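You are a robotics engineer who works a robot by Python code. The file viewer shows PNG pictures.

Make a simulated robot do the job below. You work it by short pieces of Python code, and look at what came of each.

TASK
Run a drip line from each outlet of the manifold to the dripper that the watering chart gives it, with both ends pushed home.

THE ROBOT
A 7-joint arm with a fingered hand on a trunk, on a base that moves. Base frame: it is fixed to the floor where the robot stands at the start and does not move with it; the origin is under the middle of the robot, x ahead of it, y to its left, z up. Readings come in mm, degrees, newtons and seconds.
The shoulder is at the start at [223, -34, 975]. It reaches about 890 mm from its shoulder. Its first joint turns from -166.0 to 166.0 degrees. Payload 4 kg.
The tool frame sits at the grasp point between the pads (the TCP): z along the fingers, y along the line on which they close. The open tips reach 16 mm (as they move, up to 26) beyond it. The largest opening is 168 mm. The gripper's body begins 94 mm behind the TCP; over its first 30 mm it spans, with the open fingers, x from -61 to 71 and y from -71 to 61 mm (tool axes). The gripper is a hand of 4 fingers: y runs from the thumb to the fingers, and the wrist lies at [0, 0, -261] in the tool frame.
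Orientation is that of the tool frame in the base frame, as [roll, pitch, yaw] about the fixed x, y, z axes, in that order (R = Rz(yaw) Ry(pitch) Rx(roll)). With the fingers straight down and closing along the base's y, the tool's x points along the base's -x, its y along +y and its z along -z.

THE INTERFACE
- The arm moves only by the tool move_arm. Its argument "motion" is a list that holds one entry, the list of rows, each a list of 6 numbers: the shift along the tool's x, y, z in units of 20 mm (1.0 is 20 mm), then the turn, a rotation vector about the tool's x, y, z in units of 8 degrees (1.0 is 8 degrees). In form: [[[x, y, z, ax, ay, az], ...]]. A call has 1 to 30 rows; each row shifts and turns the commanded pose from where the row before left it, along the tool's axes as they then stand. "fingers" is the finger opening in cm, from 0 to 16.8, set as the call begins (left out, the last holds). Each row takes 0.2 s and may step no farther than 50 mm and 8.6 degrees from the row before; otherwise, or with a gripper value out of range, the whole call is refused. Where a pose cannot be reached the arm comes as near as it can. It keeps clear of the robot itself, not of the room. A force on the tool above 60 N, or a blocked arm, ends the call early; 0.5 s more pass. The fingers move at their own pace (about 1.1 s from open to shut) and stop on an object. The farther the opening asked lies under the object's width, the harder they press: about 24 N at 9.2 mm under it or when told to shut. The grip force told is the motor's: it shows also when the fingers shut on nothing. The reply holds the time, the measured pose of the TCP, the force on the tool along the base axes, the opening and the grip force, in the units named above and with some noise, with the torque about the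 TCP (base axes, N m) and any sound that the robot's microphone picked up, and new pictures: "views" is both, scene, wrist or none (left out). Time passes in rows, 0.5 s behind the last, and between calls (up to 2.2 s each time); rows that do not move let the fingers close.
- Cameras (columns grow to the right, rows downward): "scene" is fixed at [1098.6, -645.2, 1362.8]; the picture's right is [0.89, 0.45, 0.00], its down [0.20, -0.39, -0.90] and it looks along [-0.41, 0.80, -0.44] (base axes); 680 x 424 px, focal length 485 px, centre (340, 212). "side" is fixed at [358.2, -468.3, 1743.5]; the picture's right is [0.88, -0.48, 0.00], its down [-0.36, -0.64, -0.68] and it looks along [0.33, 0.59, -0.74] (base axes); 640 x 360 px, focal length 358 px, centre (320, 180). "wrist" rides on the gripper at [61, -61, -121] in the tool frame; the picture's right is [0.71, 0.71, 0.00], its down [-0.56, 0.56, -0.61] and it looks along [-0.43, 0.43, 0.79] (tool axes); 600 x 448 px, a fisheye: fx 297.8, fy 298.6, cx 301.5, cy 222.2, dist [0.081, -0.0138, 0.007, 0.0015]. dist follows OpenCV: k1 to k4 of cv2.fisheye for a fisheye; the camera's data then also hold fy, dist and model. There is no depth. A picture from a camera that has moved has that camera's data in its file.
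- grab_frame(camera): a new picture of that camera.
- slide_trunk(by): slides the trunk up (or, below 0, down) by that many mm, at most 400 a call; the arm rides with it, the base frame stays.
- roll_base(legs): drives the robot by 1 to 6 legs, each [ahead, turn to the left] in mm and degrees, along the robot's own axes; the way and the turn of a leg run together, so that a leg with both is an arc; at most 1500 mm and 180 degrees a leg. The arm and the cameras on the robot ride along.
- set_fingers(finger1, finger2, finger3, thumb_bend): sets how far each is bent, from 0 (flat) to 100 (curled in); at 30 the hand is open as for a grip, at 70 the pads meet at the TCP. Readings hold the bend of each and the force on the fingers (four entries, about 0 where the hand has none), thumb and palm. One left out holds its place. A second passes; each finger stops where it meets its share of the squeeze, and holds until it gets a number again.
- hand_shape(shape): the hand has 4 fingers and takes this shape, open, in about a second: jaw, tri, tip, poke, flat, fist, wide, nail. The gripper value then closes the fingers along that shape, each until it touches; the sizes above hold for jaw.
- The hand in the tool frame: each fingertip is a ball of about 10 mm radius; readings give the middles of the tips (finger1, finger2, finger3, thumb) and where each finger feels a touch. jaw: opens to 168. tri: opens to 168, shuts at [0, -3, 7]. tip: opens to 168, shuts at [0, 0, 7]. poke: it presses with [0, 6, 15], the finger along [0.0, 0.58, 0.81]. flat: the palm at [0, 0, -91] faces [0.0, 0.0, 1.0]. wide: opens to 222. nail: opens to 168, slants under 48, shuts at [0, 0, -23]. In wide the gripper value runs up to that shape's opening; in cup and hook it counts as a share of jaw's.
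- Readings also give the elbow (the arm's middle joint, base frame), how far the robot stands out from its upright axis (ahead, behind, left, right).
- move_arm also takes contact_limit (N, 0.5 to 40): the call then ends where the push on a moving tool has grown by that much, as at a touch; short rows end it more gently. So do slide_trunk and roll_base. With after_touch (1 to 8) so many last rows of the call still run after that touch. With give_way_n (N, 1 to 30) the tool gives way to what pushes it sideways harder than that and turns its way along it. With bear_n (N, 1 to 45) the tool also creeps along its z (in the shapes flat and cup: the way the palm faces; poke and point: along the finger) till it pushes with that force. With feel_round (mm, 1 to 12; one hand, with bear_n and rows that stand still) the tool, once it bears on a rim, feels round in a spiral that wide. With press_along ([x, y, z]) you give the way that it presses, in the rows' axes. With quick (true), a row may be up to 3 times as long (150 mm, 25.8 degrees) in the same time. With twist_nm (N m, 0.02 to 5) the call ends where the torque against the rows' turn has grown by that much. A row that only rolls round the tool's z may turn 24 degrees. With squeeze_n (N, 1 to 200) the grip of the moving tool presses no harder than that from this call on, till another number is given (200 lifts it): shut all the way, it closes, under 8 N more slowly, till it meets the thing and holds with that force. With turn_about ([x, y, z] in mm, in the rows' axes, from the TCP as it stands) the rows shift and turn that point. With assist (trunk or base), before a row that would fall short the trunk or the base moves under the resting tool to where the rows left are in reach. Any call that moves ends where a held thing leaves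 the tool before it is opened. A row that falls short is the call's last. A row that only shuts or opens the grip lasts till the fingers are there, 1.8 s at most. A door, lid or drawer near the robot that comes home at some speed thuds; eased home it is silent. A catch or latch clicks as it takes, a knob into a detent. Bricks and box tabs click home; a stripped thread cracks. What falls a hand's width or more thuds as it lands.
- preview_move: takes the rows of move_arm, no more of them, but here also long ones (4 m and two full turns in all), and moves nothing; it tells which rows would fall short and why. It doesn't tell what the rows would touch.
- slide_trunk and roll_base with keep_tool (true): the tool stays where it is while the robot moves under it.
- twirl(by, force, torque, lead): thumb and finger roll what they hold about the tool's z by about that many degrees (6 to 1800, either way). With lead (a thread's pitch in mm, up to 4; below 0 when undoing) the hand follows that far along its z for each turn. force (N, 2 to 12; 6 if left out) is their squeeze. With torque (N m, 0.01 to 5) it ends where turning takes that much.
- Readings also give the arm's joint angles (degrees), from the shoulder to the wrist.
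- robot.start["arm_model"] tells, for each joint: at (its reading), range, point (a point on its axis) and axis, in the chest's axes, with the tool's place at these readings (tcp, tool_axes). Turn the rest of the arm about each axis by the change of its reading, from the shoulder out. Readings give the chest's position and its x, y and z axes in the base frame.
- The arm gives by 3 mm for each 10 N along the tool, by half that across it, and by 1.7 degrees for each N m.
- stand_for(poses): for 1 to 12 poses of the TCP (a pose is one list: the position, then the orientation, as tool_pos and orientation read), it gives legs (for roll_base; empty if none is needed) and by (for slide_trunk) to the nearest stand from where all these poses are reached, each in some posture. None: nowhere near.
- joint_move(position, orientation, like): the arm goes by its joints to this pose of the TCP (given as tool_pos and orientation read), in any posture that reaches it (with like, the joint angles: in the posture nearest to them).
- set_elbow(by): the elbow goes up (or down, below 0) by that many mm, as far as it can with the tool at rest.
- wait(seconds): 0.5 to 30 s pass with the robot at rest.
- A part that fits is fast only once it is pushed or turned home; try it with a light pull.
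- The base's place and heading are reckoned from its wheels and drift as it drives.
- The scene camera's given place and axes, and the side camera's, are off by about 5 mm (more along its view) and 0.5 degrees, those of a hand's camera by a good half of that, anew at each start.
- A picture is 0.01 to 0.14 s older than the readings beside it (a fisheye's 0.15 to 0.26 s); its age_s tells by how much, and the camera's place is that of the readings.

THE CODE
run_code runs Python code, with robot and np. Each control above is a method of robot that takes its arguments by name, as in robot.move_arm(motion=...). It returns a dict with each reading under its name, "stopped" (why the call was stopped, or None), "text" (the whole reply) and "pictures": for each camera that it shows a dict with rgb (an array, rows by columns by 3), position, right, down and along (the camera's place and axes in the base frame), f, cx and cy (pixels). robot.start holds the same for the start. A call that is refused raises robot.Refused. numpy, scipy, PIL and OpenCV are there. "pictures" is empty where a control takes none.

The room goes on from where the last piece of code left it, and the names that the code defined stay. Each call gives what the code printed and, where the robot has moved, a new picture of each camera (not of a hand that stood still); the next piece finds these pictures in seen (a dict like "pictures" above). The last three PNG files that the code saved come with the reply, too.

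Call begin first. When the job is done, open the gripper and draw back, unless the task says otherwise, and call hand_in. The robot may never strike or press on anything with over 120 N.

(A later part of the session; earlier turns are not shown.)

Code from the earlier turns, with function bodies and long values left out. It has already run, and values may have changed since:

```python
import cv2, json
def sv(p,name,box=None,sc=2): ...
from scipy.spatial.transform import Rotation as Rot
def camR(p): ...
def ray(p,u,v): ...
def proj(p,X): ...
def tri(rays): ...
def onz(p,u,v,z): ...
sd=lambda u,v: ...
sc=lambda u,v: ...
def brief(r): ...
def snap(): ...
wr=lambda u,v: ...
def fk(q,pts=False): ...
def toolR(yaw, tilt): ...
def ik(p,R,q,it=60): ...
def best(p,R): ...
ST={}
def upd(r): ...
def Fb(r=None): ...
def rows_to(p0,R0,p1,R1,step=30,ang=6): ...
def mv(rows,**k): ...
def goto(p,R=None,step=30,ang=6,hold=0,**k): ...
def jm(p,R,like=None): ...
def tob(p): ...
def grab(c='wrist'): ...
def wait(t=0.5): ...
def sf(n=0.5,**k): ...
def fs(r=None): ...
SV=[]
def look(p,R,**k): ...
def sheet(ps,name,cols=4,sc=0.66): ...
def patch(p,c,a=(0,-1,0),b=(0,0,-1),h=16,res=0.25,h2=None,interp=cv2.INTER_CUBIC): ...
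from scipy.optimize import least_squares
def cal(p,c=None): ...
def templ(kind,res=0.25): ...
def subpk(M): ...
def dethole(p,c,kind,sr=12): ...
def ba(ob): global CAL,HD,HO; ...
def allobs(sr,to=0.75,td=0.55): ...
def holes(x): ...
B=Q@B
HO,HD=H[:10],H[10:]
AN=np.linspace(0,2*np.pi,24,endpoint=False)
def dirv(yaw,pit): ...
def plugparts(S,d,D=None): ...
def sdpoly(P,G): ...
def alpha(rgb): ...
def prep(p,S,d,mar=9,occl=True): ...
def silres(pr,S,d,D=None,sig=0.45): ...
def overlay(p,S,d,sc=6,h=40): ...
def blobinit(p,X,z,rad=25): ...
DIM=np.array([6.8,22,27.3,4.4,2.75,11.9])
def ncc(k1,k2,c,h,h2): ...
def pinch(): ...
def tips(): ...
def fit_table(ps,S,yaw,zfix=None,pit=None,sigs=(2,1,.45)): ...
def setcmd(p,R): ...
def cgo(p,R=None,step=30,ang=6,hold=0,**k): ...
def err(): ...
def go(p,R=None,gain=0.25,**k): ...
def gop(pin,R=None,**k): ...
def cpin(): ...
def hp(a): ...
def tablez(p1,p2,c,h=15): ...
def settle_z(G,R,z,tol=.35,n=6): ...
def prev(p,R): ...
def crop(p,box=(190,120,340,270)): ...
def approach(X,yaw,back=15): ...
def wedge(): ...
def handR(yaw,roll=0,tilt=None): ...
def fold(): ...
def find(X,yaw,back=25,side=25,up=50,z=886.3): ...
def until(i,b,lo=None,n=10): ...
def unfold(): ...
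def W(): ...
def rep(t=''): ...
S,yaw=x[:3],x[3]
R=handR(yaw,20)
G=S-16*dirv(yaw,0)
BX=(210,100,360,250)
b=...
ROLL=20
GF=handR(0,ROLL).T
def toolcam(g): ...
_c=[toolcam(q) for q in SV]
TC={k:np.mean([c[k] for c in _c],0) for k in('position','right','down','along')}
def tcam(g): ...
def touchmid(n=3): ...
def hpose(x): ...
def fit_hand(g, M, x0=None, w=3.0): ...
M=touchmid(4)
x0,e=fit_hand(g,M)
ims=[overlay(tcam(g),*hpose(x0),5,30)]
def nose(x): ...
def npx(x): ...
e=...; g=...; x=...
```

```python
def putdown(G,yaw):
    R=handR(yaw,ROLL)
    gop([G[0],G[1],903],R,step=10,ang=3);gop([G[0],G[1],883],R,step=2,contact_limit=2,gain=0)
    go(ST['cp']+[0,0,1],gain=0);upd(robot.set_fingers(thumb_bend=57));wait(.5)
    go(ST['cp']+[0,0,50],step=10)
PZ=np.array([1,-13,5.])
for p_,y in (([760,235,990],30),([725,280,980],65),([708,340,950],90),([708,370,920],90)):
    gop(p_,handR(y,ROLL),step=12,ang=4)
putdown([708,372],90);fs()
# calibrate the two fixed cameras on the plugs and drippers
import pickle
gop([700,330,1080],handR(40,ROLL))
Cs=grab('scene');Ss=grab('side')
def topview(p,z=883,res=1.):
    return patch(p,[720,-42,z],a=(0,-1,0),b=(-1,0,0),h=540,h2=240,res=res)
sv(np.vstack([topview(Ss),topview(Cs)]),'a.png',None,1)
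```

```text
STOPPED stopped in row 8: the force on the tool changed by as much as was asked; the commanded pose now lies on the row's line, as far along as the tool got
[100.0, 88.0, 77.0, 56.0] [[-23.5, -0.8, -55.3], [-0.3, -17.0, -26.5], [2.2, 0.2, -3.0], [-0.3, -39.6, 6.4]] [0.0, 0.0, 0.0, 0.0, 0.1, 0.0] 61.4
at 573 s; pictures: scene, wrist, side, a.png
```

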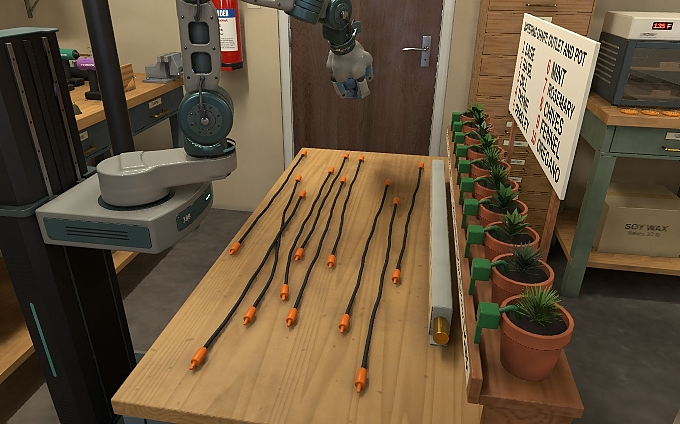

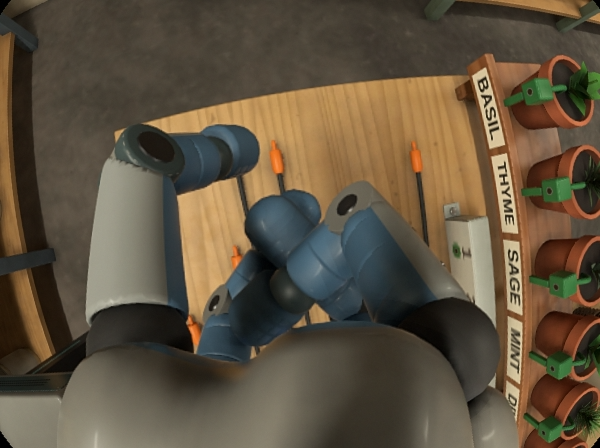

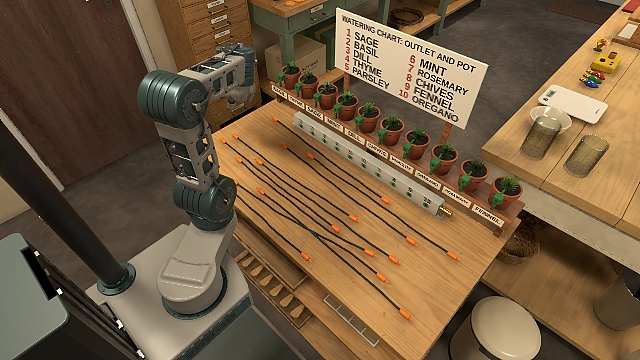

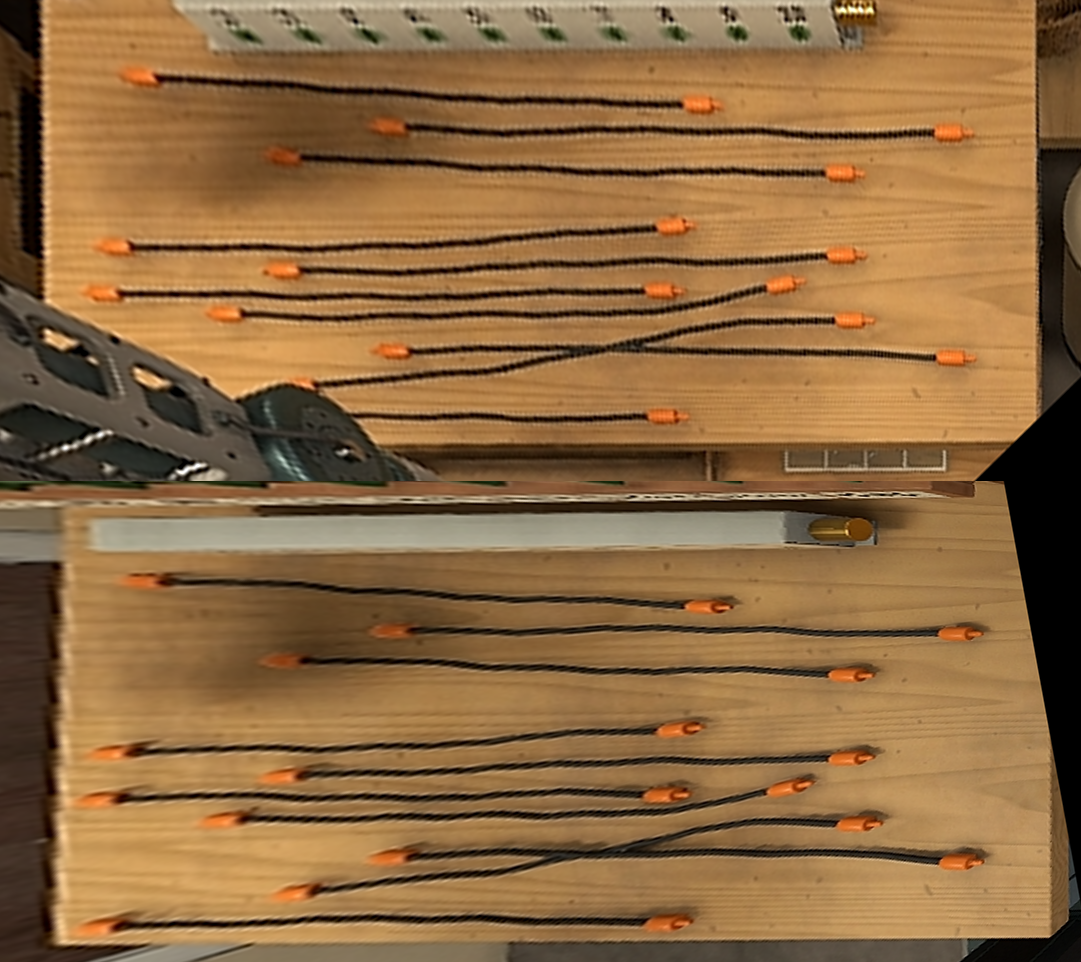

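```python
ROLL=21;GF=handR(0,ROLL).T;PZ=np.array([0.5,-17,2.5]);ZP=886.3
def prev(p,R):
    t=robot.preview_move(motion=[rows_to(ST['cp'],ST['cR'],np.array(p,float)-R@PZ,R,60,10)])['text'].split('\n')[0]
    return t
def sgo(p,R,**k):
    t=prev(p,R)
    if not t.startswith('every row'): raise Exception('reach: '+t)
    return gop(p,R,**k)
def find(X,yaw,back=30,side=0,up=45,n=2):
    X=np.r_[X[:2],ZP]
    for i in range(n):
        d=dirv(yaw,0);l=np.array([-d[1],d[0],0])
        sgo(X-back*d+side*l+[0,0,up],handR(yaw,ROLL));wait(.5);g=grab()
        b=blobinit(cal(g),X-12*d,ZP,28)
        x,e=fit_table([g],b[1]+11*d,yaw,zfix=ZP,sigs=(3,1.5,.45));ST['g']=g
        dd=np.linalg.norm(x[:2]-X[:2]);dy=abs(x[3]-yaw);X,yaw=x[:3],x[3]
        if dd<5 and dy<6: break
    print('plug',X,round(yaw,1),round(e,2),ST['r']['joint angles'])
    return X,yaw
sgo([750,0,1050],handR(0,ROLL));print(ST['r']['joint angles'])
sgo([820,-170,1000],handR(-60,ROLL));print(ST['r']['joint angles'])
sgo([845,-185,970],handR(-90,ROLL));print(ST['r']['joint angles'])
S,yaw=find([850,-216],-91)
sv(overlay(cal(ST['g']),S,dirv(yaw,0),4,50),'a.png',None,1)
```

```text
off [ 2.6  0.3 -3.1  0.2  0.1  0.4] [-0.5, 31.8, -24.0, 140.7, -40.9, 36.9, 97.9]
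[-0.5, 31.8, -24.0, 140.7, -40.9, 36.9, 97.9]
[-15.9, 38.8, -5.7, 133.6, 3.7, 16.5, 131.5]
[-26.5, 34.4, 15.1, 116.2, 29.6, 21.6, 161.0]
plug [ 846.3 -220.1  886.3] -92.4 0.09 [-26.3, 34.5, 21.5, 116.5, 29.3, 16.3, 165.5]
at 582 s; pictures: scene, wrist, side, a.png
```

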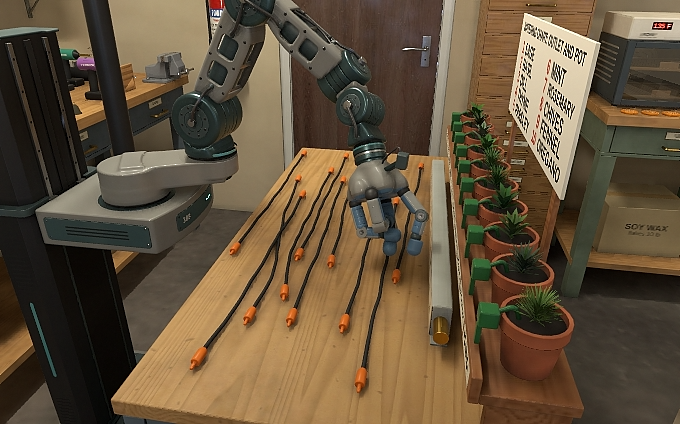

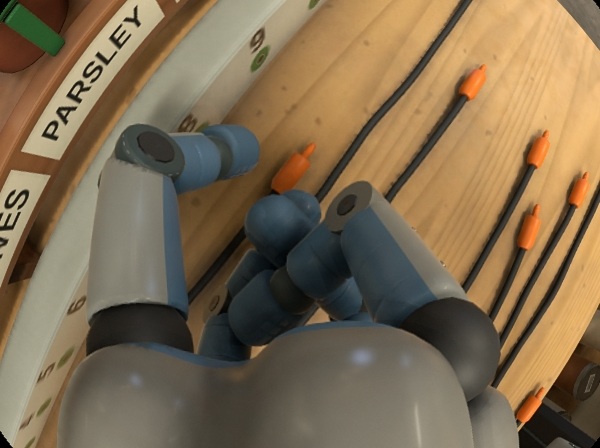

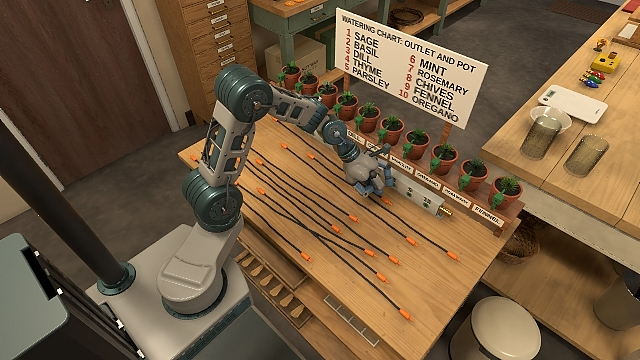

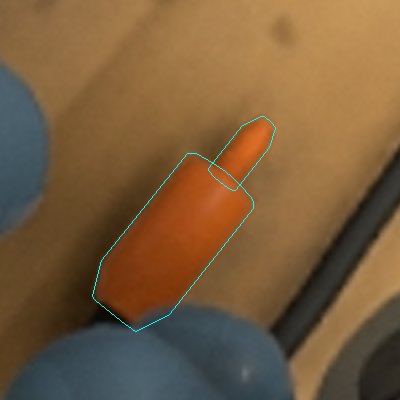

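```python
def ff(): f=ST['r']['finger forces'];return f[2],f[4]
def grasp(S,yaw,back=17.5,lat=0):
    R=handR(yaw,ROLL);d=dirv(yaw,0);G=S-back*d+lat*np.array([-d[1],d[0],0])
    sgo([G[0],G[1],915],R);sgo([G[0],G[1],897],R)
    gop([G[0],G[1],884],R,step=2,contact_limit=2,gain=0);wait(.5)
    zc=W()[0,2]
    if zc>891.6:
        go(ST['cp']+[0,0,890-zc],gain=0,hold=2)
    print('fence z',round(zc,1),W()[:,2],'F',Fb(),ff())
    if W()[0,2]>892.2: print('too high');return False
    mv([[0.]*6],squeeze_n=10)
    for b in (59,60.5,62,63.5): upd(robot.set_fingers(thumb_bend=b))
    rep('shut')
    r=go(ST['cp']+[0,0,10],gain=0,step=4);wait(.5);rep('up')
    if min(ff())<1.5: print('no hold');return False
    for sq,b in ((14,64.5),(18,65.5)):
        mv([[0.]*6],squeeze_n=sq);upd(robot.set_fingers(thumb_bend=b));wait(1)
    rep('firm')
    if min(ff())<6: print('lost');return False
    M=touchmid(4);g=grab();x,e=fit_hand(g,M);HD_['M']=M;HD_['x']=x;HD_['g']=g
    print('in hand',x,round(e,2),'nose',nose(x),npx(x));return True
HD_={}
def npx(x): S_,d=hpose(x);return proj(tcam(HD_['g']),S_+DIM[5]*d)
ok=grasp(S,yaw,lat=1)
if ok: sv(overlay(tcam(HD_['g']),*hpose(HD_['x']),5,40),'a.png',None,1)
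```

```text
STOPPED stopped in row 6: the force on the tool changed by as much as was asked; the commanded pose now lies on the row's line, as far along as the tool got
fence z 890.9 [890.9 895.4] F [0.3 0.1 1.2] (0.0, 0.1)
shut F [-0.4  0.6  4. ] [77.0, 63.0] ff 5.9 6.0 tips [[4.1, 0.3, -4.7], [-0.3, -25.5, 6.8]] z [892.9 890.9] touch [[0.9, -5.1, 2.8], [-1.3, -19.8, 10.2]]
up F [-0.2 -0.3 -0.6] [77.0, 63.0] ff 6.7 6.0 tips [[4.1, 0.3, -4.7], [0.0, -25.0, 7.2]] z [900.6 898.1] touch [[1.0, -4.6, 4.3], [-0.3, -17.6, 7.8]]
firm F [-0.  -0.2  0. ] [76.0, 65.0] ff 0.0 0.1 tips [[3.3, -0.7, -2.7], [-0.1, -19.5, 7.1]] z [899.4 896.6] touch [None, None]
lost
at 598 s; pictures: scene, wrist, side
```

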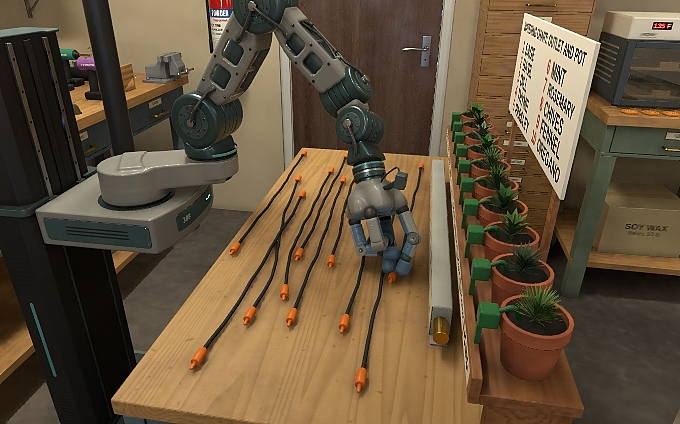

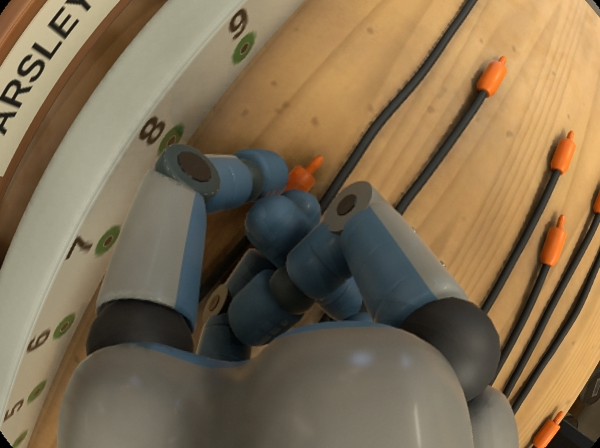

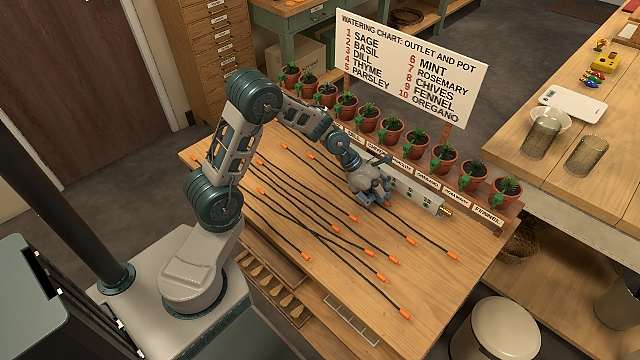

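```python
ROLL=25;GF=handR(0,ROLL).T;PZ=np.array([0.5,-16,2.8])
def wedge():
    tc=ST['r'].get('touch')or[None]*4
    if tc[2] is None or tc[3] is None: return None
    t=tips()[2:]@GF;c=np.array(tc[2:])@GF
    return 'C-rel',(c[0]-t[0])[1:],'A-rel',(c[1]-t[1])[1:],'chord',(c[1]-c[0])
def rep(t=''):
    r=ST['r'];print(t,'F',Fb(),r['bend'][2:],'ff',ff(),'tips',r['fingertips'][2:],'z',W()[:,2],*(wedge() or []))
def press(f=2.5,n=4):
    for i in range(n):
        fz=Fb()[2]
        if fz>f*.7: break
        go(ST['cp']+[0,0,-min(1.5,(f-fz)/2)],gain=0,hold=3)
def grasp(S,yaw,back=17,lat=0):
    R=handR(yaw,ROLL);d=dirv(yaw,0);G=S-back*d+lat*np.array([-d[1],d[0],0])
    sgo([G[0],G[1],915],R);sgo([G[0],G[1],897],R,squeeze_n=10)
    gop([G[0],G[1],884],R,step=2,contact_limit=2,gain=0);wait(.5)
    press(3);rep('down')
    if W()[0,2]>891.6: print('too high',ST['r']['finger forces'],ST['r'].get('touch'));return False
    for b in (60.5,62,63.5): upd(robot.set_fingers(thumb_bend=b))
    rep('shut')
    r=go(ST['cp']+[0,0,10],gain=0,step=4);wait(.5);rep('up')
    if min(ff())<1.5: print('no hold');return False
    for sq,b in ((12,64.5),(14,65)):
        mv([[0.]*6],squeeze_n=sq);upd(robot.set_fingers(thumb_bend=b));wait(1);rep('firm')
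        if min(ff())>10: break
    if min(ff())<5: print('lost');return False
    M=touchmid(4);g=grab();x,e=fit_hand(g,M);HD_['M']=M;HD_['x']=x;HD_['g']=g
    print('in hand',x,round(e,2),'nose',nose(x),npx(x));return True
def opn(b=57): upd(robot.set_fingers(thumb_bend=b));wait(.7)
go(ST['cp']+[0,0,30]);opn()
S,yaw=find(S,yaw)
ok=grasp(S,yaw,lat=0.5)
if ok: sv(overlay(tcam(HD_['g']),*hpose(HD_['x']),5,40),'a.png',None,1)
```

```text
plug [ 838.7 -221.5  886.3] -96.3 0.1 [-28.3, 36.1, 21.5, 118.4, 30.5, 13.0, 171.7]
STOPPED stopped in row 3: the force on the tool changed by as much as was asked; the commanded pose now lies on the row's line, as far along as the tool got
down F [ 1.1 -0.3  2.2] [77.0, 56.0] ff (0.0, 0.0) tips [[4.2, -0.5, -4.3], [0.0, -39.4, 6.5]] z [895.5 901.7]
too high [0.1, 0.0, 0.0, 0.0, 0.0, 0.0] None
at 606 s; pictures: scene, wrist, side
```

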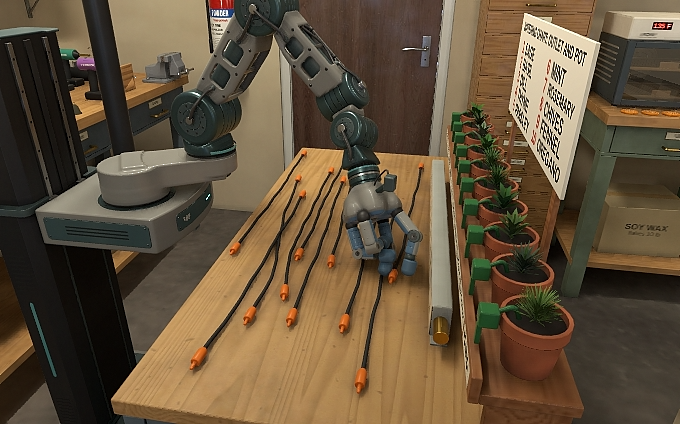

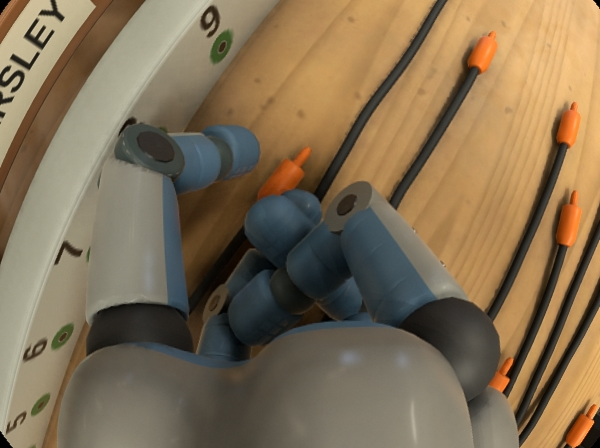

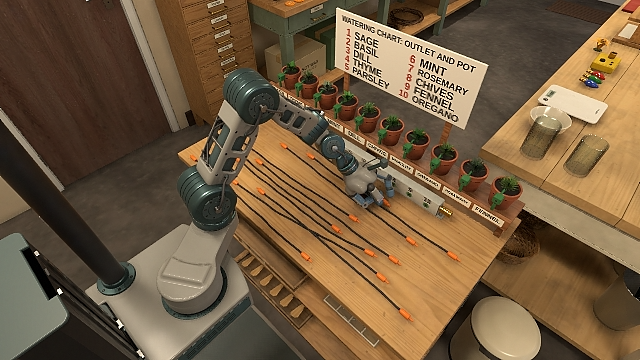

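```python
def where():
    Fs=[];Ms=[]
    for i in range(6): r=wait(.5);Fs.append(Fb());Ms.append(B@np.array(r['moment']))
    F=np.mean(Fs,0);M=np.mean(Ms,0)*1000;zc=884-ST['p'][2]
    rx=(zc*F[0]-M[1])/F[2];ry=(M[0]+zc*F[1])/F[2]
    print('F',F,'contact at',ST['p'][:2]+[rx,ry],'fence',W()[0])
go(ST['cp']+[0,0,-1],gain=0);where()
go(ST['cp']+[0,0,35])
def sweep(a,b,yaw,roll=12,z=892.3):
    R=handR(yaw,roll);t=tips()[3]
    go(np.r_[a,925]-R@t,R);go(np.r_[a,897]-R@t,R);go(np.r_[a,885]-R@t,R,step=2,contact_limit=1.5,gain=0);z=W()[1,2]+.5;print('thumb z',z)
    go(np.r_[b,z]-R@t,R,step=5,gain=0);print(Fb());go(ST['cp']+[0,0,35])
sweep([842,-262],[808,-262],-90)
S,yaw=find(S,yaw)
```

```text
F [ 1.  -0.1  2.8] contact at [ 822.4 -207. ] fence [ 824.6 -202.3  894.5]
STOPPED stopped in row 5: the force on the tool changed by as much as was asked; the commanded pose now lies on the row's line, as far along as the tool got
thumb z 891.5039476537079
[-0.2 -0.1  1. ]
plug [ 838.8 -221.2  886.3] -96.5 0.09 [-32.5, 41.8, 22.4, 116.5, 29.7, 13.0, 170.7]
at 618 s; pictures: scene, wrist, side
```

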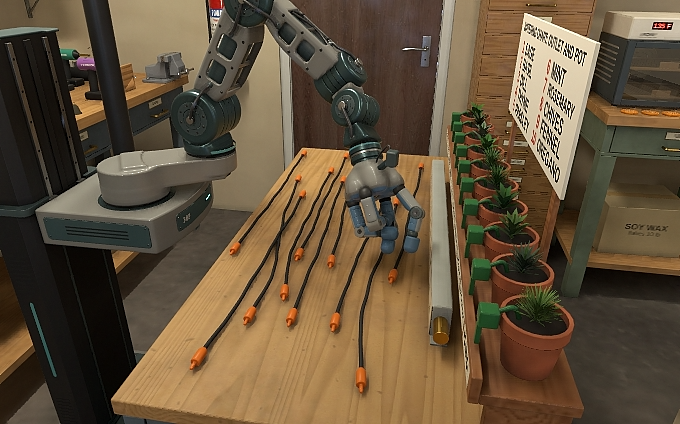

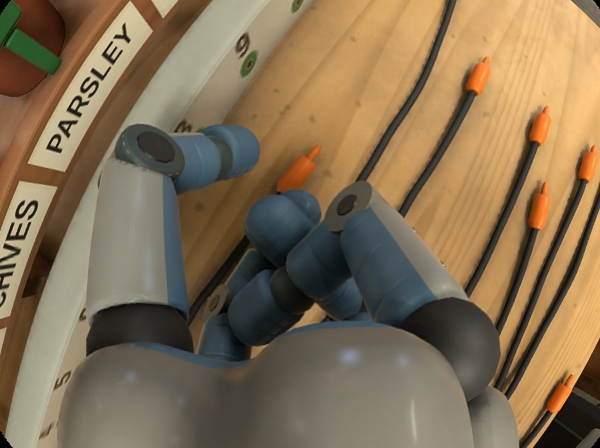

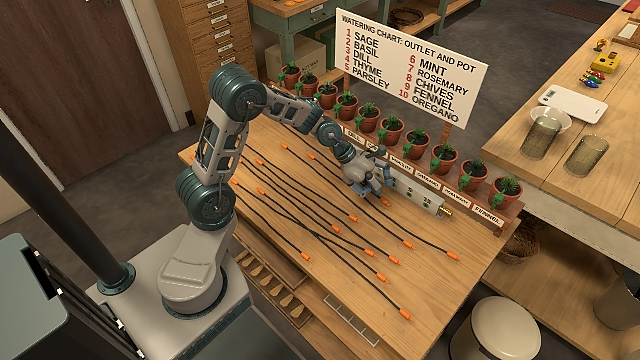

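```python
ok=grasp(S,yaw)
if ok: sv(overlay(tcam(HD_['g']),*hpose(HD_['x']),5,40),'a.png',None,1)
else: where()
```

```text
STOPPED stopped in row 6: the force on the tool changed by as much as was asked; the commanded pose now lies on the row's line, as far along as the tool got
down F [ 0.4 -0.1  2.5] [77.0, 56.0] ff (2.8, 0.1) tips [[3.8, -0.3, -3.5], [0.0, -39.4, 6.5]] z [890.2 897.3]
shut F [-0.4  0.4  3.9] [77.0, 64.0] ff (3.8, 6.2) tips [[4.6, 0.1, -4.2], [0.5, -25.6, 8.5]] z [891.7 890.9] C-rel [ 8.8 -3.9] A-rel [-3.2 -5.3] chord [ 0.8 16.9 -2.3]
up F [-0.3  0.1 -0.1] [77.0, 63.0] ff (3.9, 3.7) tips [[4.2, -0.4, -4.1], [-0.2, -25.3, 7.3]] z [898.9 898.5] C-rel [ 8.3 -4.5] A-rel [-7.  -2.8] chord [-0.4 12.4  1.2]
firm F [-0.1 -0.1 -0.1] [77.0, 63.0] ff (10.5, 10.0) tips [[4.6, 0.0, -4.5], [0.4, -24.8, 7.8]] z [899.1 898.1] C-rel [ 8.5 -5.2] A-rel [-6.4 -1.3] chord [ 2.1 13.   2.8]
firm F [ 0.1 -0.1  0.1] [77.0, 64.0] ff (12.9, 12.4) tips [[4.9, 0.2, -4.8], [0.6, -24.7, 8.1]] z [899.4 897.9] C-rel [ 7.9 -4.1] A-rel [-6.7 -1.7] chord [ 1.2 13.6  0.8]
in hand [ 3.8 12.3  2.  -1.3  1.2 15.4] 0.16 nose [31.  11.7  2.6] [316.  147.7]
at 635 s; pictures: scene, wrist, side, a.png
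```

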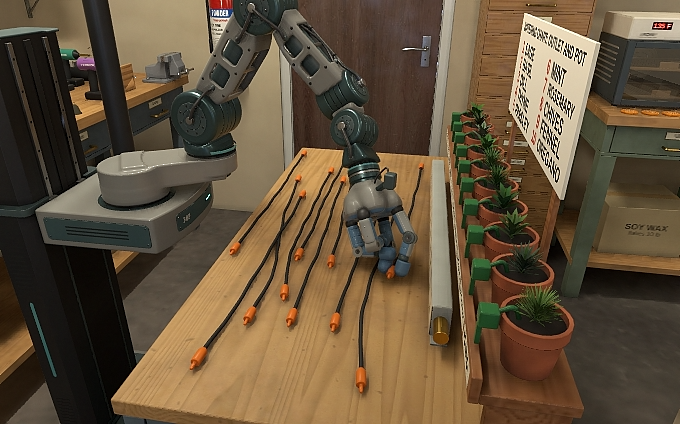

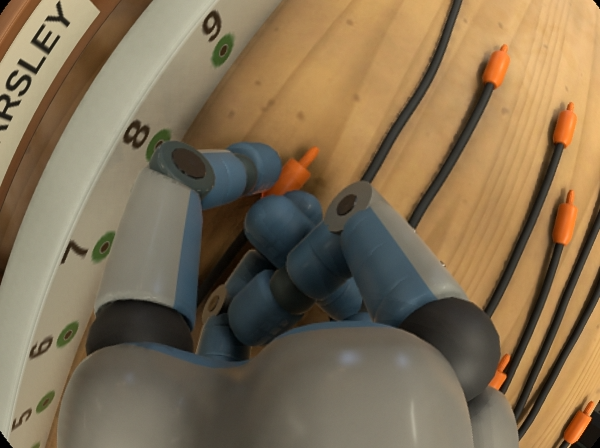

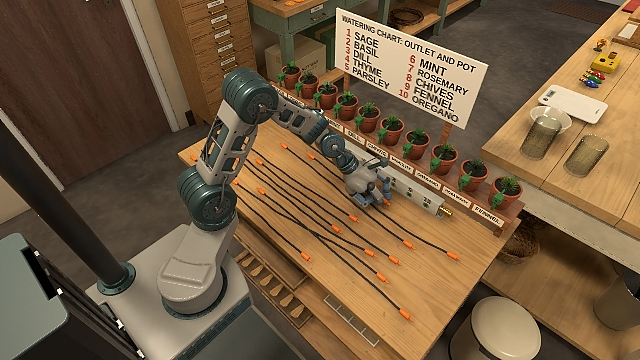

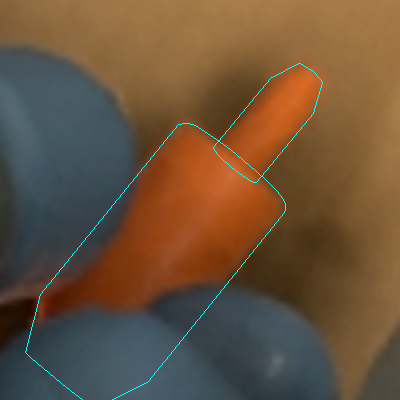

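```python
def refit(show=True):
    wait(.5);g=grab();x,e=fit_hand(g,HD_['M'],HD_['x'])
    print('hand',x,round(e,2),'nose',nose(x),npx(x),'ff',ff());return g,x,e
def nosetool(x=None):
    S_,d=hpose(HD_['x'] if x is None else x);return S_+DIM[5]*d,d
def insR(roll,pitch=0,yaw=0):
    R=handR(0,roll);d=R@nosetool()[1];t=dirv(yaw,pitch);ax=np.cross(d,t)
    return Rot.from_rotvec(ax).as_matrix()@R
def nosew(): return ST['p']+ST['R']@nosetool()[0]
def nosego(P,R=None,**k):
    R=ST['cR'] if R is None else R
    return go(np.array(P,float)-R@nosetool()[0],R,**k)
def carry(pts,roll=None,step=12,ang=4):
    for p_,y,ro in pts:
        r=sgo(p_,handR(y,ro),step=step,ang=ang)
        if r['stopped'] or min(ff())<3: raise Exception('stop in carry '+str(ff()))
carry([([835,-205,925],-90,25),([805,-195,935],-55,20),([800,-165,935],-20,15),([815,-135,925],0,12)])
g,x,e=refit();HD_['x']=x
h=HO[6]+[0,0,1.5];R=insR(12)
nosego(h+[-45,0,0],R,step=10);wait(.5);g1=grab();print(nosew(),dethole(cal(g1),HO[6],'o',4))
nosego(h+[-8,0,0],R,step=10);g2,x,e=refit();print(nosew(),ST['r']['joint angles'])
def mark(g,h,sc=5,hh=45):
    c=cal(g);S_,d=hpose(HD_['x']);S_=g['tp']+g['tR']@S_;d=g['tR']@d;im=overlay(c,S_+0*d,d,sc,hh)
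    o=(proj(c,S_-5*d)-hh).astype(int)
    for rr in (2.9,9):
        q=(proj(c,h+rr*np.stack([0*AN,np.cos(AN),np.sin(AN)],1))-o)*sc;cv2.polylines(im,[q.round().astype(np.int32)],True,(255,255,0),1)
    return im
sheet([mark(g1,HO[6],3,90),mark(g2,HO[6],6,45)],'a.png',2,1)
```

```text
hand [ 3.8 11.2  1.9 -4.7  1.  15.2] 0.36 nose [30.8  9.   2.4] [319.9 151.4] ff (12.6, 12.1)
[ 860.4 -132.6  902.2] (0.9541606903076172, array([374.2,  91.6]), array([ 904.3, -131.2,  900. ]))
hand [ 3.8  9.1  1.9  0.9 -1.1 15.1] 0.43 nose [30.8  9.6  1.4] [318.8 151.2] ff (13.3, 12.7)
[ 896.  -130.9  902.8] [-1.3, 34.2, 22.4, 116.9, -26.9, 21.1, 71.5]
at 647 s; pictures: scene, wrist, side, a.png
```

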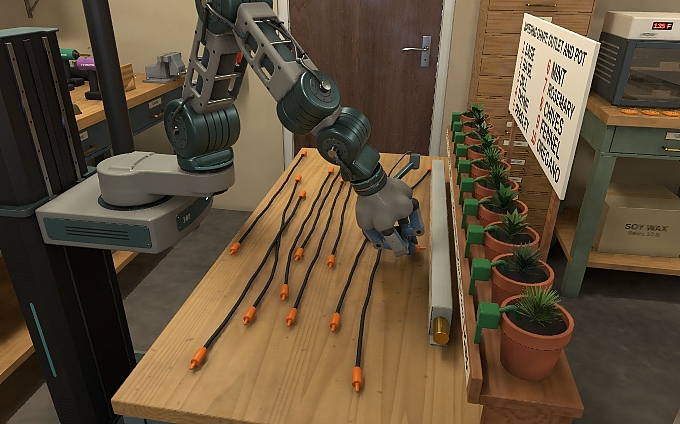

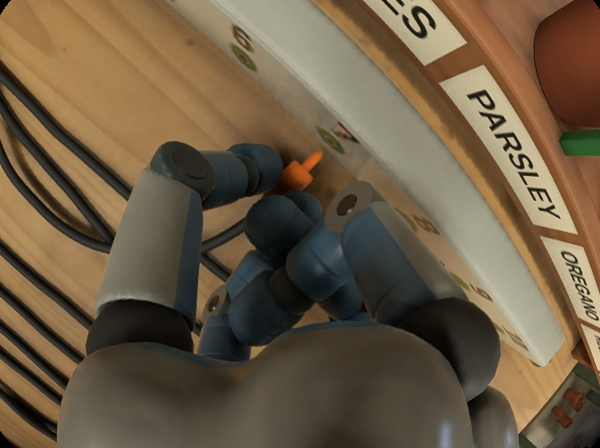

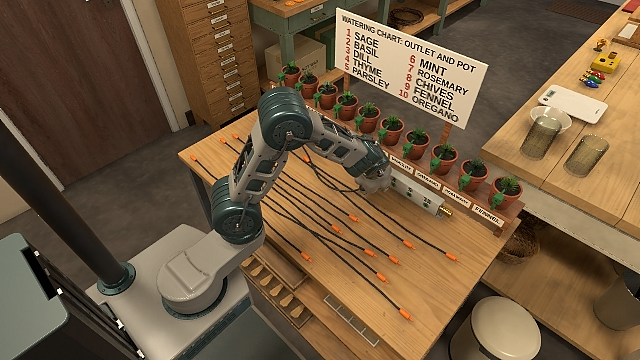

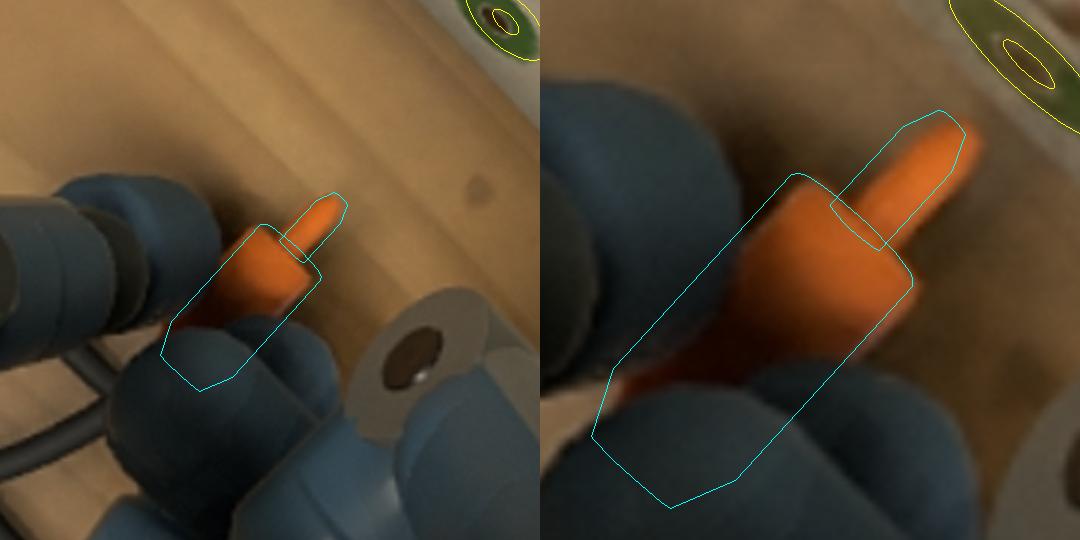

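```python
def alpha(rgb):
    f=rgb.astype(float);R_,G_,B_=f[...,0],f[...,1],f[...,2]
    a=np.clip((0.625-G_/(R_+1e-3))/0.10,0,1)*np.clip((R_-22)/15,0,1)
    occ=((B_>R_*1.0)|(R_<45))
    return a,cv2.dilate(occ.astype(np.uint8),np.ones((3,3)))>0
ims=[]
for q in (HD_['g'],g1,g2):
    x,e=fit_hand(q,HD_['M'],HD_['x']);print(x,round(e,2),nose(x),npx(x))
    a,occ=alpha(q['rgb']);v=np.dstack([a*255,a*255,np.maximum(a,occ*.5)*255]).astype(np.uint8)
    ims+=[overlay(tcam(q),*hpose(x),4,32),overlay(tcam({**q,'rgb':v}),*hpose(x),4,32)]
sheet(ims,'a.png',6,1)
print(touchmid(5),HD_['M']);rep()
```

```text
[ 3.8 12.3  2.  -1.  -0.3 15.3] 0.16 [30.9 11.8  1.8] [315.6 148.1]
[ 3.8 11.4  2.  -5.2 -3.3 15.3] 0.12 [30.8  9.   0.4] [319.6 152.3]
[ 3.8 11.4  2.  -5.5 -2.7 15.3] 0.13 [30.8  8.8  0.7] [319.8 152.4]
[  0.6 -11.2   4. ] [  1.6 -11.7   4.7]
 F [ 0.4 -0.3 -0.2] [77.0, 64.0] ff (13.3, 12.6) tips [[4.9, 0.2, -4.8], [-0.7, -23.9, 8.1]] z [909.9 901.3] C-rel [ 8.2 -4.8] A-rel [-7.1 -0.1] chord [ 1.  12.4  2.2]
at 652 s; pictures: scene, wrist, side, a.png
```

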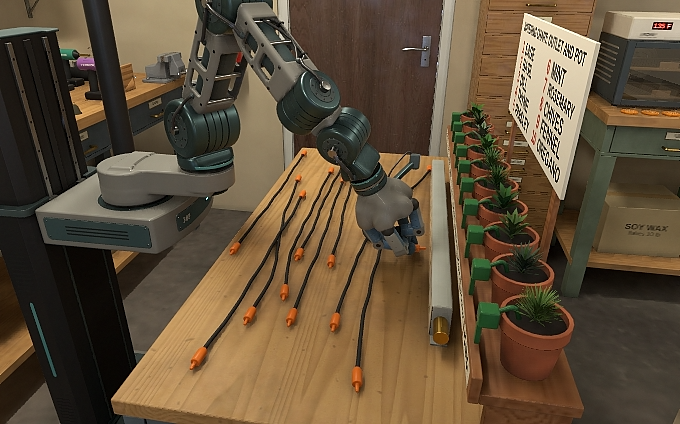

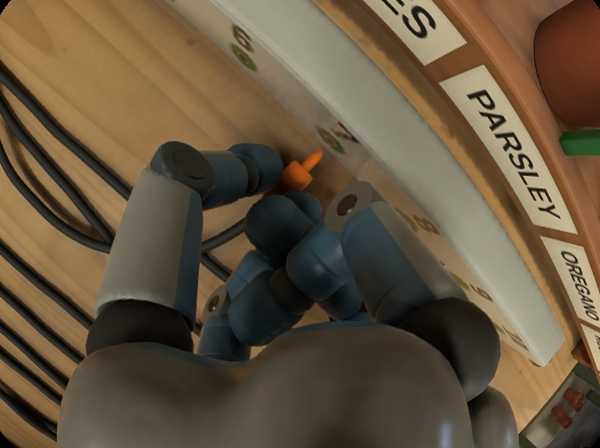

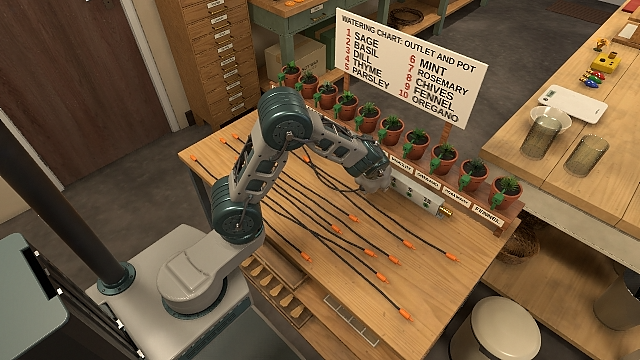

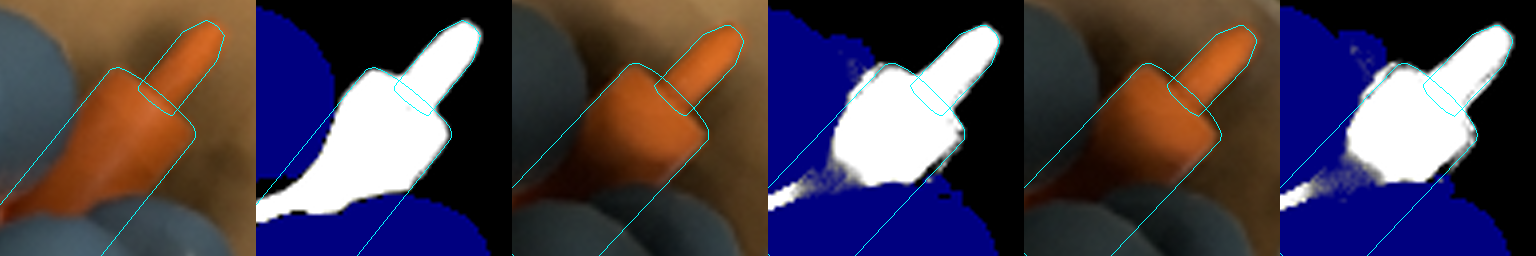

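```python
def fit_hand(g,M,x0=None,w=3.,pit=0.,wp=1.):
    c=tcam(g);m=GF.T@M;x=np.r_[m,0,0,16.] if x0 is None else x0.copy();x[0]=m[0]
    for sig in(1.5,.45,.45):
        pr=prep(c,*hpose(x),8 if sig>1 else 5)
        def f(y):
            z=np.r_[x[0],y];return np.r_[silres(pr,*hpose(z),None,sig),(z[1]-m[1])*.3,(z[2]-m[2])*w,(z[4]-pit)*wp]
        o=least_squares(f,x[1:],loss=lambda z:rho(z,3),f_scale=.3);x[1:]=o.x
    return x,np.sqrt(np.mean(o.fun[:-3]**2))
def rho(z,k):
    t=1+z;r=np.array([2*(t**.5-1),t**-.5,-.5*t**-1.5]);r[0,-k:]=z[-k:];r[1,-k:]=1;r[2,-k:]=0;return r
def settle(P,tol=.5,n=6):
    for i in range(n):
        e=P-nosew()
        if np.abs(e[1:]).max()<tol and abs(e[0])<1.5: break
        go(ST['cp']+e*.55,gain=0,hold=1)
    return nosew()-P
def snd(r): return [l for l in r['text'].split('\n') if 'sound' in l.lower() or 'click' in l.lower()]
def probe(h,d=9,lim=3):
    r=cgo(ST['cp']+[h[0]+d-nosew()[0],0,0],step=1.5,contact_limit=lim,hold=0);s_=snd(r);wait(.5)
    print('probe',nosew()-h,'F',Fb(),'ff',ff(),s_);return nosew()[0]-h[0]
g,x,e=refit();HD_['x']=x
h=HO[6]+[0,.5,.7];nosego(h+[-4,0,0],insR(12),step=5);print(settle(h+[-4,0,0]))
Cpre=grab('scene');Cpre['nose']=nosew()
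probe(h);g=grab();sv(mark(g,HO[6],6,45),'a.png',None,1)
```

```text
hand [ 3.8 11.5  2.  -5.9 -0.2 15.2] 0.12 nose [30.7  8.7  1.9] [320.1 152.1] ff (13.3, 12.6)
[ 1.   1.1 -0.1]
STOPPED stopped in row 6: the force on the tool changed by as much as was asked; the commanded pose now lies on the row's line, as far along as the tool got
probe [1.5 0.7 1.2] F [-0.3 -2.7  0. ] ff (14.2, 10.1) []
at 660 s; pictures: scene, wrist, side, a.png
```

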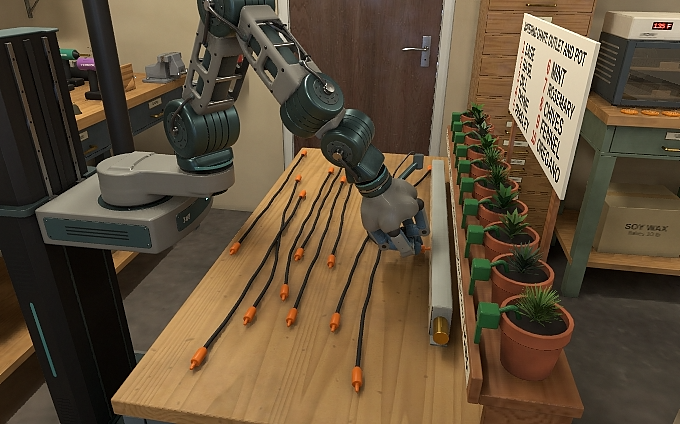

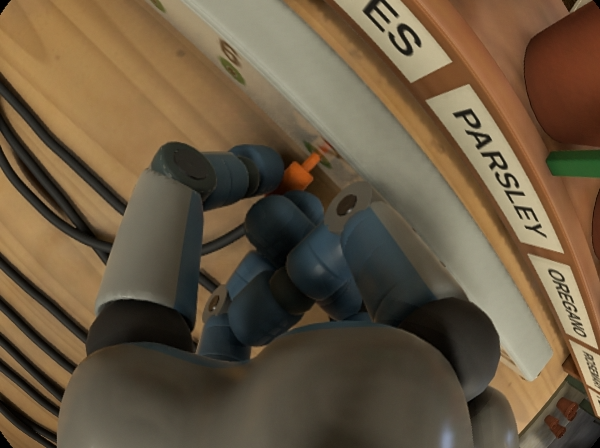

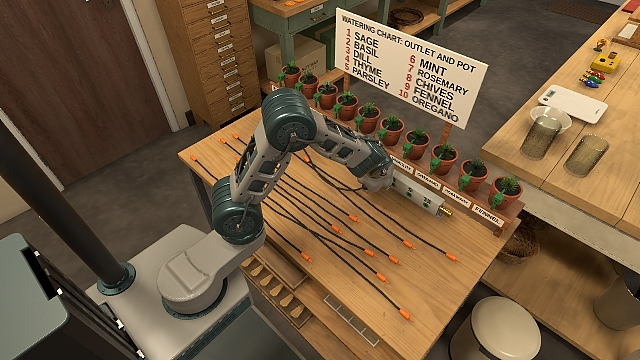

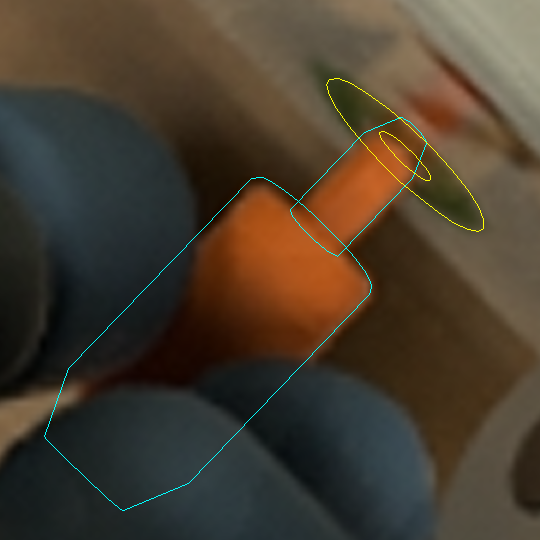

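```python
def stepin(h,dx=1.5,fmax=14,dmax=17,n=14,verbose=True):
    clicked=False
    for i in range(n):
        F=Fb();lat=np.clip(F[1:]*.25,-1,1)*(np.abs(F[1:])>.7)
        r=go(ST['cp']+[dx,*lat],gain=0,hold=3);s_=snd(r);F=Fb()
        if verbose: print(nosew()-h,'F',F,'ff',ff(),s_)
        if s_: clicked=True
        if -F[0]>fmax or nosew()[0]-h[0]>dmax or r['stopped']: break
    return clicked
stepin(h,fmax=9)
g=grab();sv(mark(g,HO[6],6,45),'a.png',None,1);print(ST['r'].get('touch'))
```

```text
[1.7 0.5 1.3] F [-1.7 -2.2  0.2] ff (13.5, 10.2) []
[ 2.  -0.1  1.9] F [-3.2 -2.2  0.5] ff (13.5, 10.1) []
[3.  0.5 0.4] F [-4.5 -1.7  0.8] ff (13.6, 10.4) []
[ 3.7 -0.9  0.9] F [-6.4 -0.9  1.3] ff (12.5, 10.4) []
off [-5.   0.2 -0.4  0.2  0.4  0.2] [-0.4, 32.9, 25.0, 113.3, -28.2, 22.0, 71.2]
[ 4.1 -1.1  0.9] F [-8.6 -0.   1.5] ff (12.3, 10.9) []
off [-4.2  0.7 -1.3  0.2  0.4  0.2] [-0.4, 32.8, 25.1, 112.7, -28.3, 22.2, 71.6]
[ 6.3 -0.5  0.4] F [-5.9  1.4  3.1] ff (8.3, 7.6) []
[ 9.5 -1.6  4.1] F [-4.9 -0.4  4.1] ff (9.6, 8.6) []
[10.  -1.5  4.4] F [-6.3 -0.6  3.7] ff (9.7, 8.6) []
[12.4  1.6  5.3] F [-6.5  1.1  5.3] ff (6.2, 5.7) []
[15.5 -0.4  5.6] F [-1.7  1.1  3. ] ff (1.7, 1.6) []
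[16.6  2.8  6.9] F [-1.2  3.8  0.9] ff (4.9, 6.5) []
[17.6  3.6  7.7] F [-4.4  4.   3.3] ff (4.4, 6.3) []
[None, None, [0.8, -4.6, 0.9], [-0.4, -11.9, 9.6]]
at 671 s; pictures: scene, wrist, side, a.png
```

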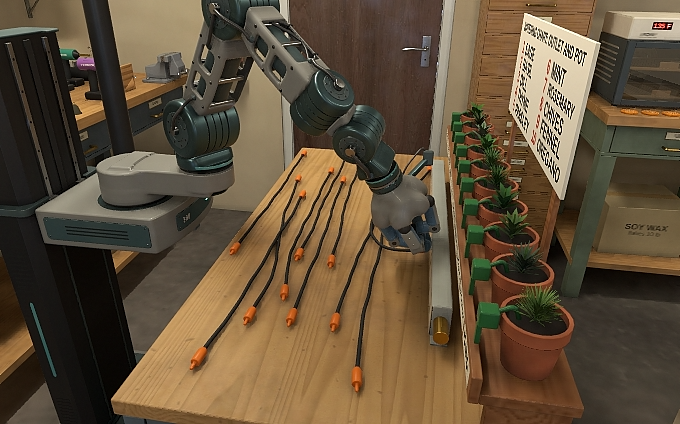

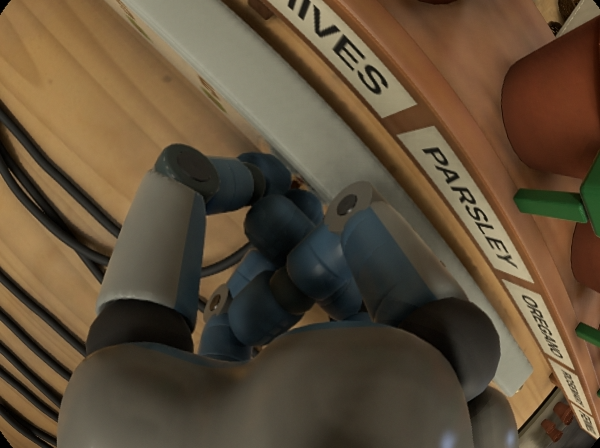

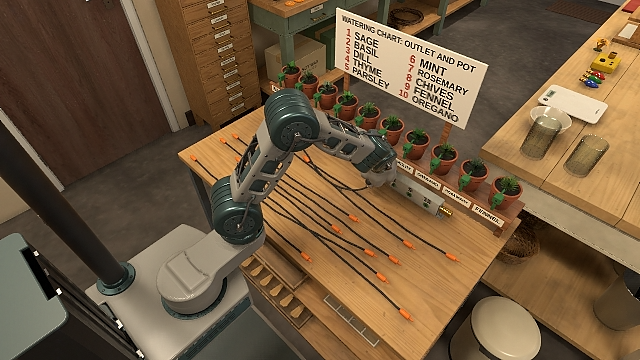

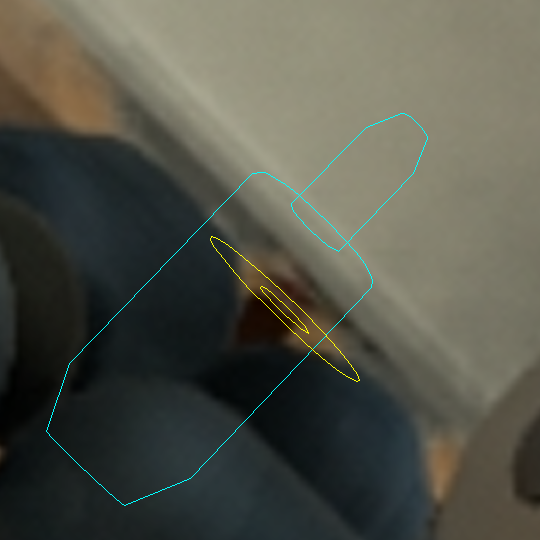

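```python
rep();go(ST['cp']+[-3,0,0],gain=0);opn();rep()
go(ST['cp']+[-10,0,25],step=5);gop([830,-150,945],handR(0,12));wait(.5);g=grab();Cq=grab('scene')
c=cal(g);ims=[overlay(c,HO[6],dirv(0,0),6,45)]
uv=proj(Cq,HO[6]).astype(int);ims.append(cv2.resize(Cq['rgb'][uv[1]-30:uv[1]+30,uv[0]-40:uv[0]+20],(540,540),interpolation=cv2.INTER_CUBIC))
sheet(ims,'a.png',2,1)
```

```text
F [-4.4  4.   3.3] [77.0, 65.0] ff (4.4, 6.3) tips [[3.3, -0.3, -4.4], [0.0, -17.9, 5.2]] z [917.  910.9] C-rel [ 6.4 -3.5] A-rel [-3.7 -6.2] chord [ 3.3 10.1 -4.3]
 F [-0.1  0.2  0. ] [76.0, 56.0] ff (0.1, 0.0) tips [[2.3, -0.4, -3.0], [0.0, -38.8, 6.1]] z [912.6 911.8]
at 677 s; pictures: scene, wrist, side, a.png
```

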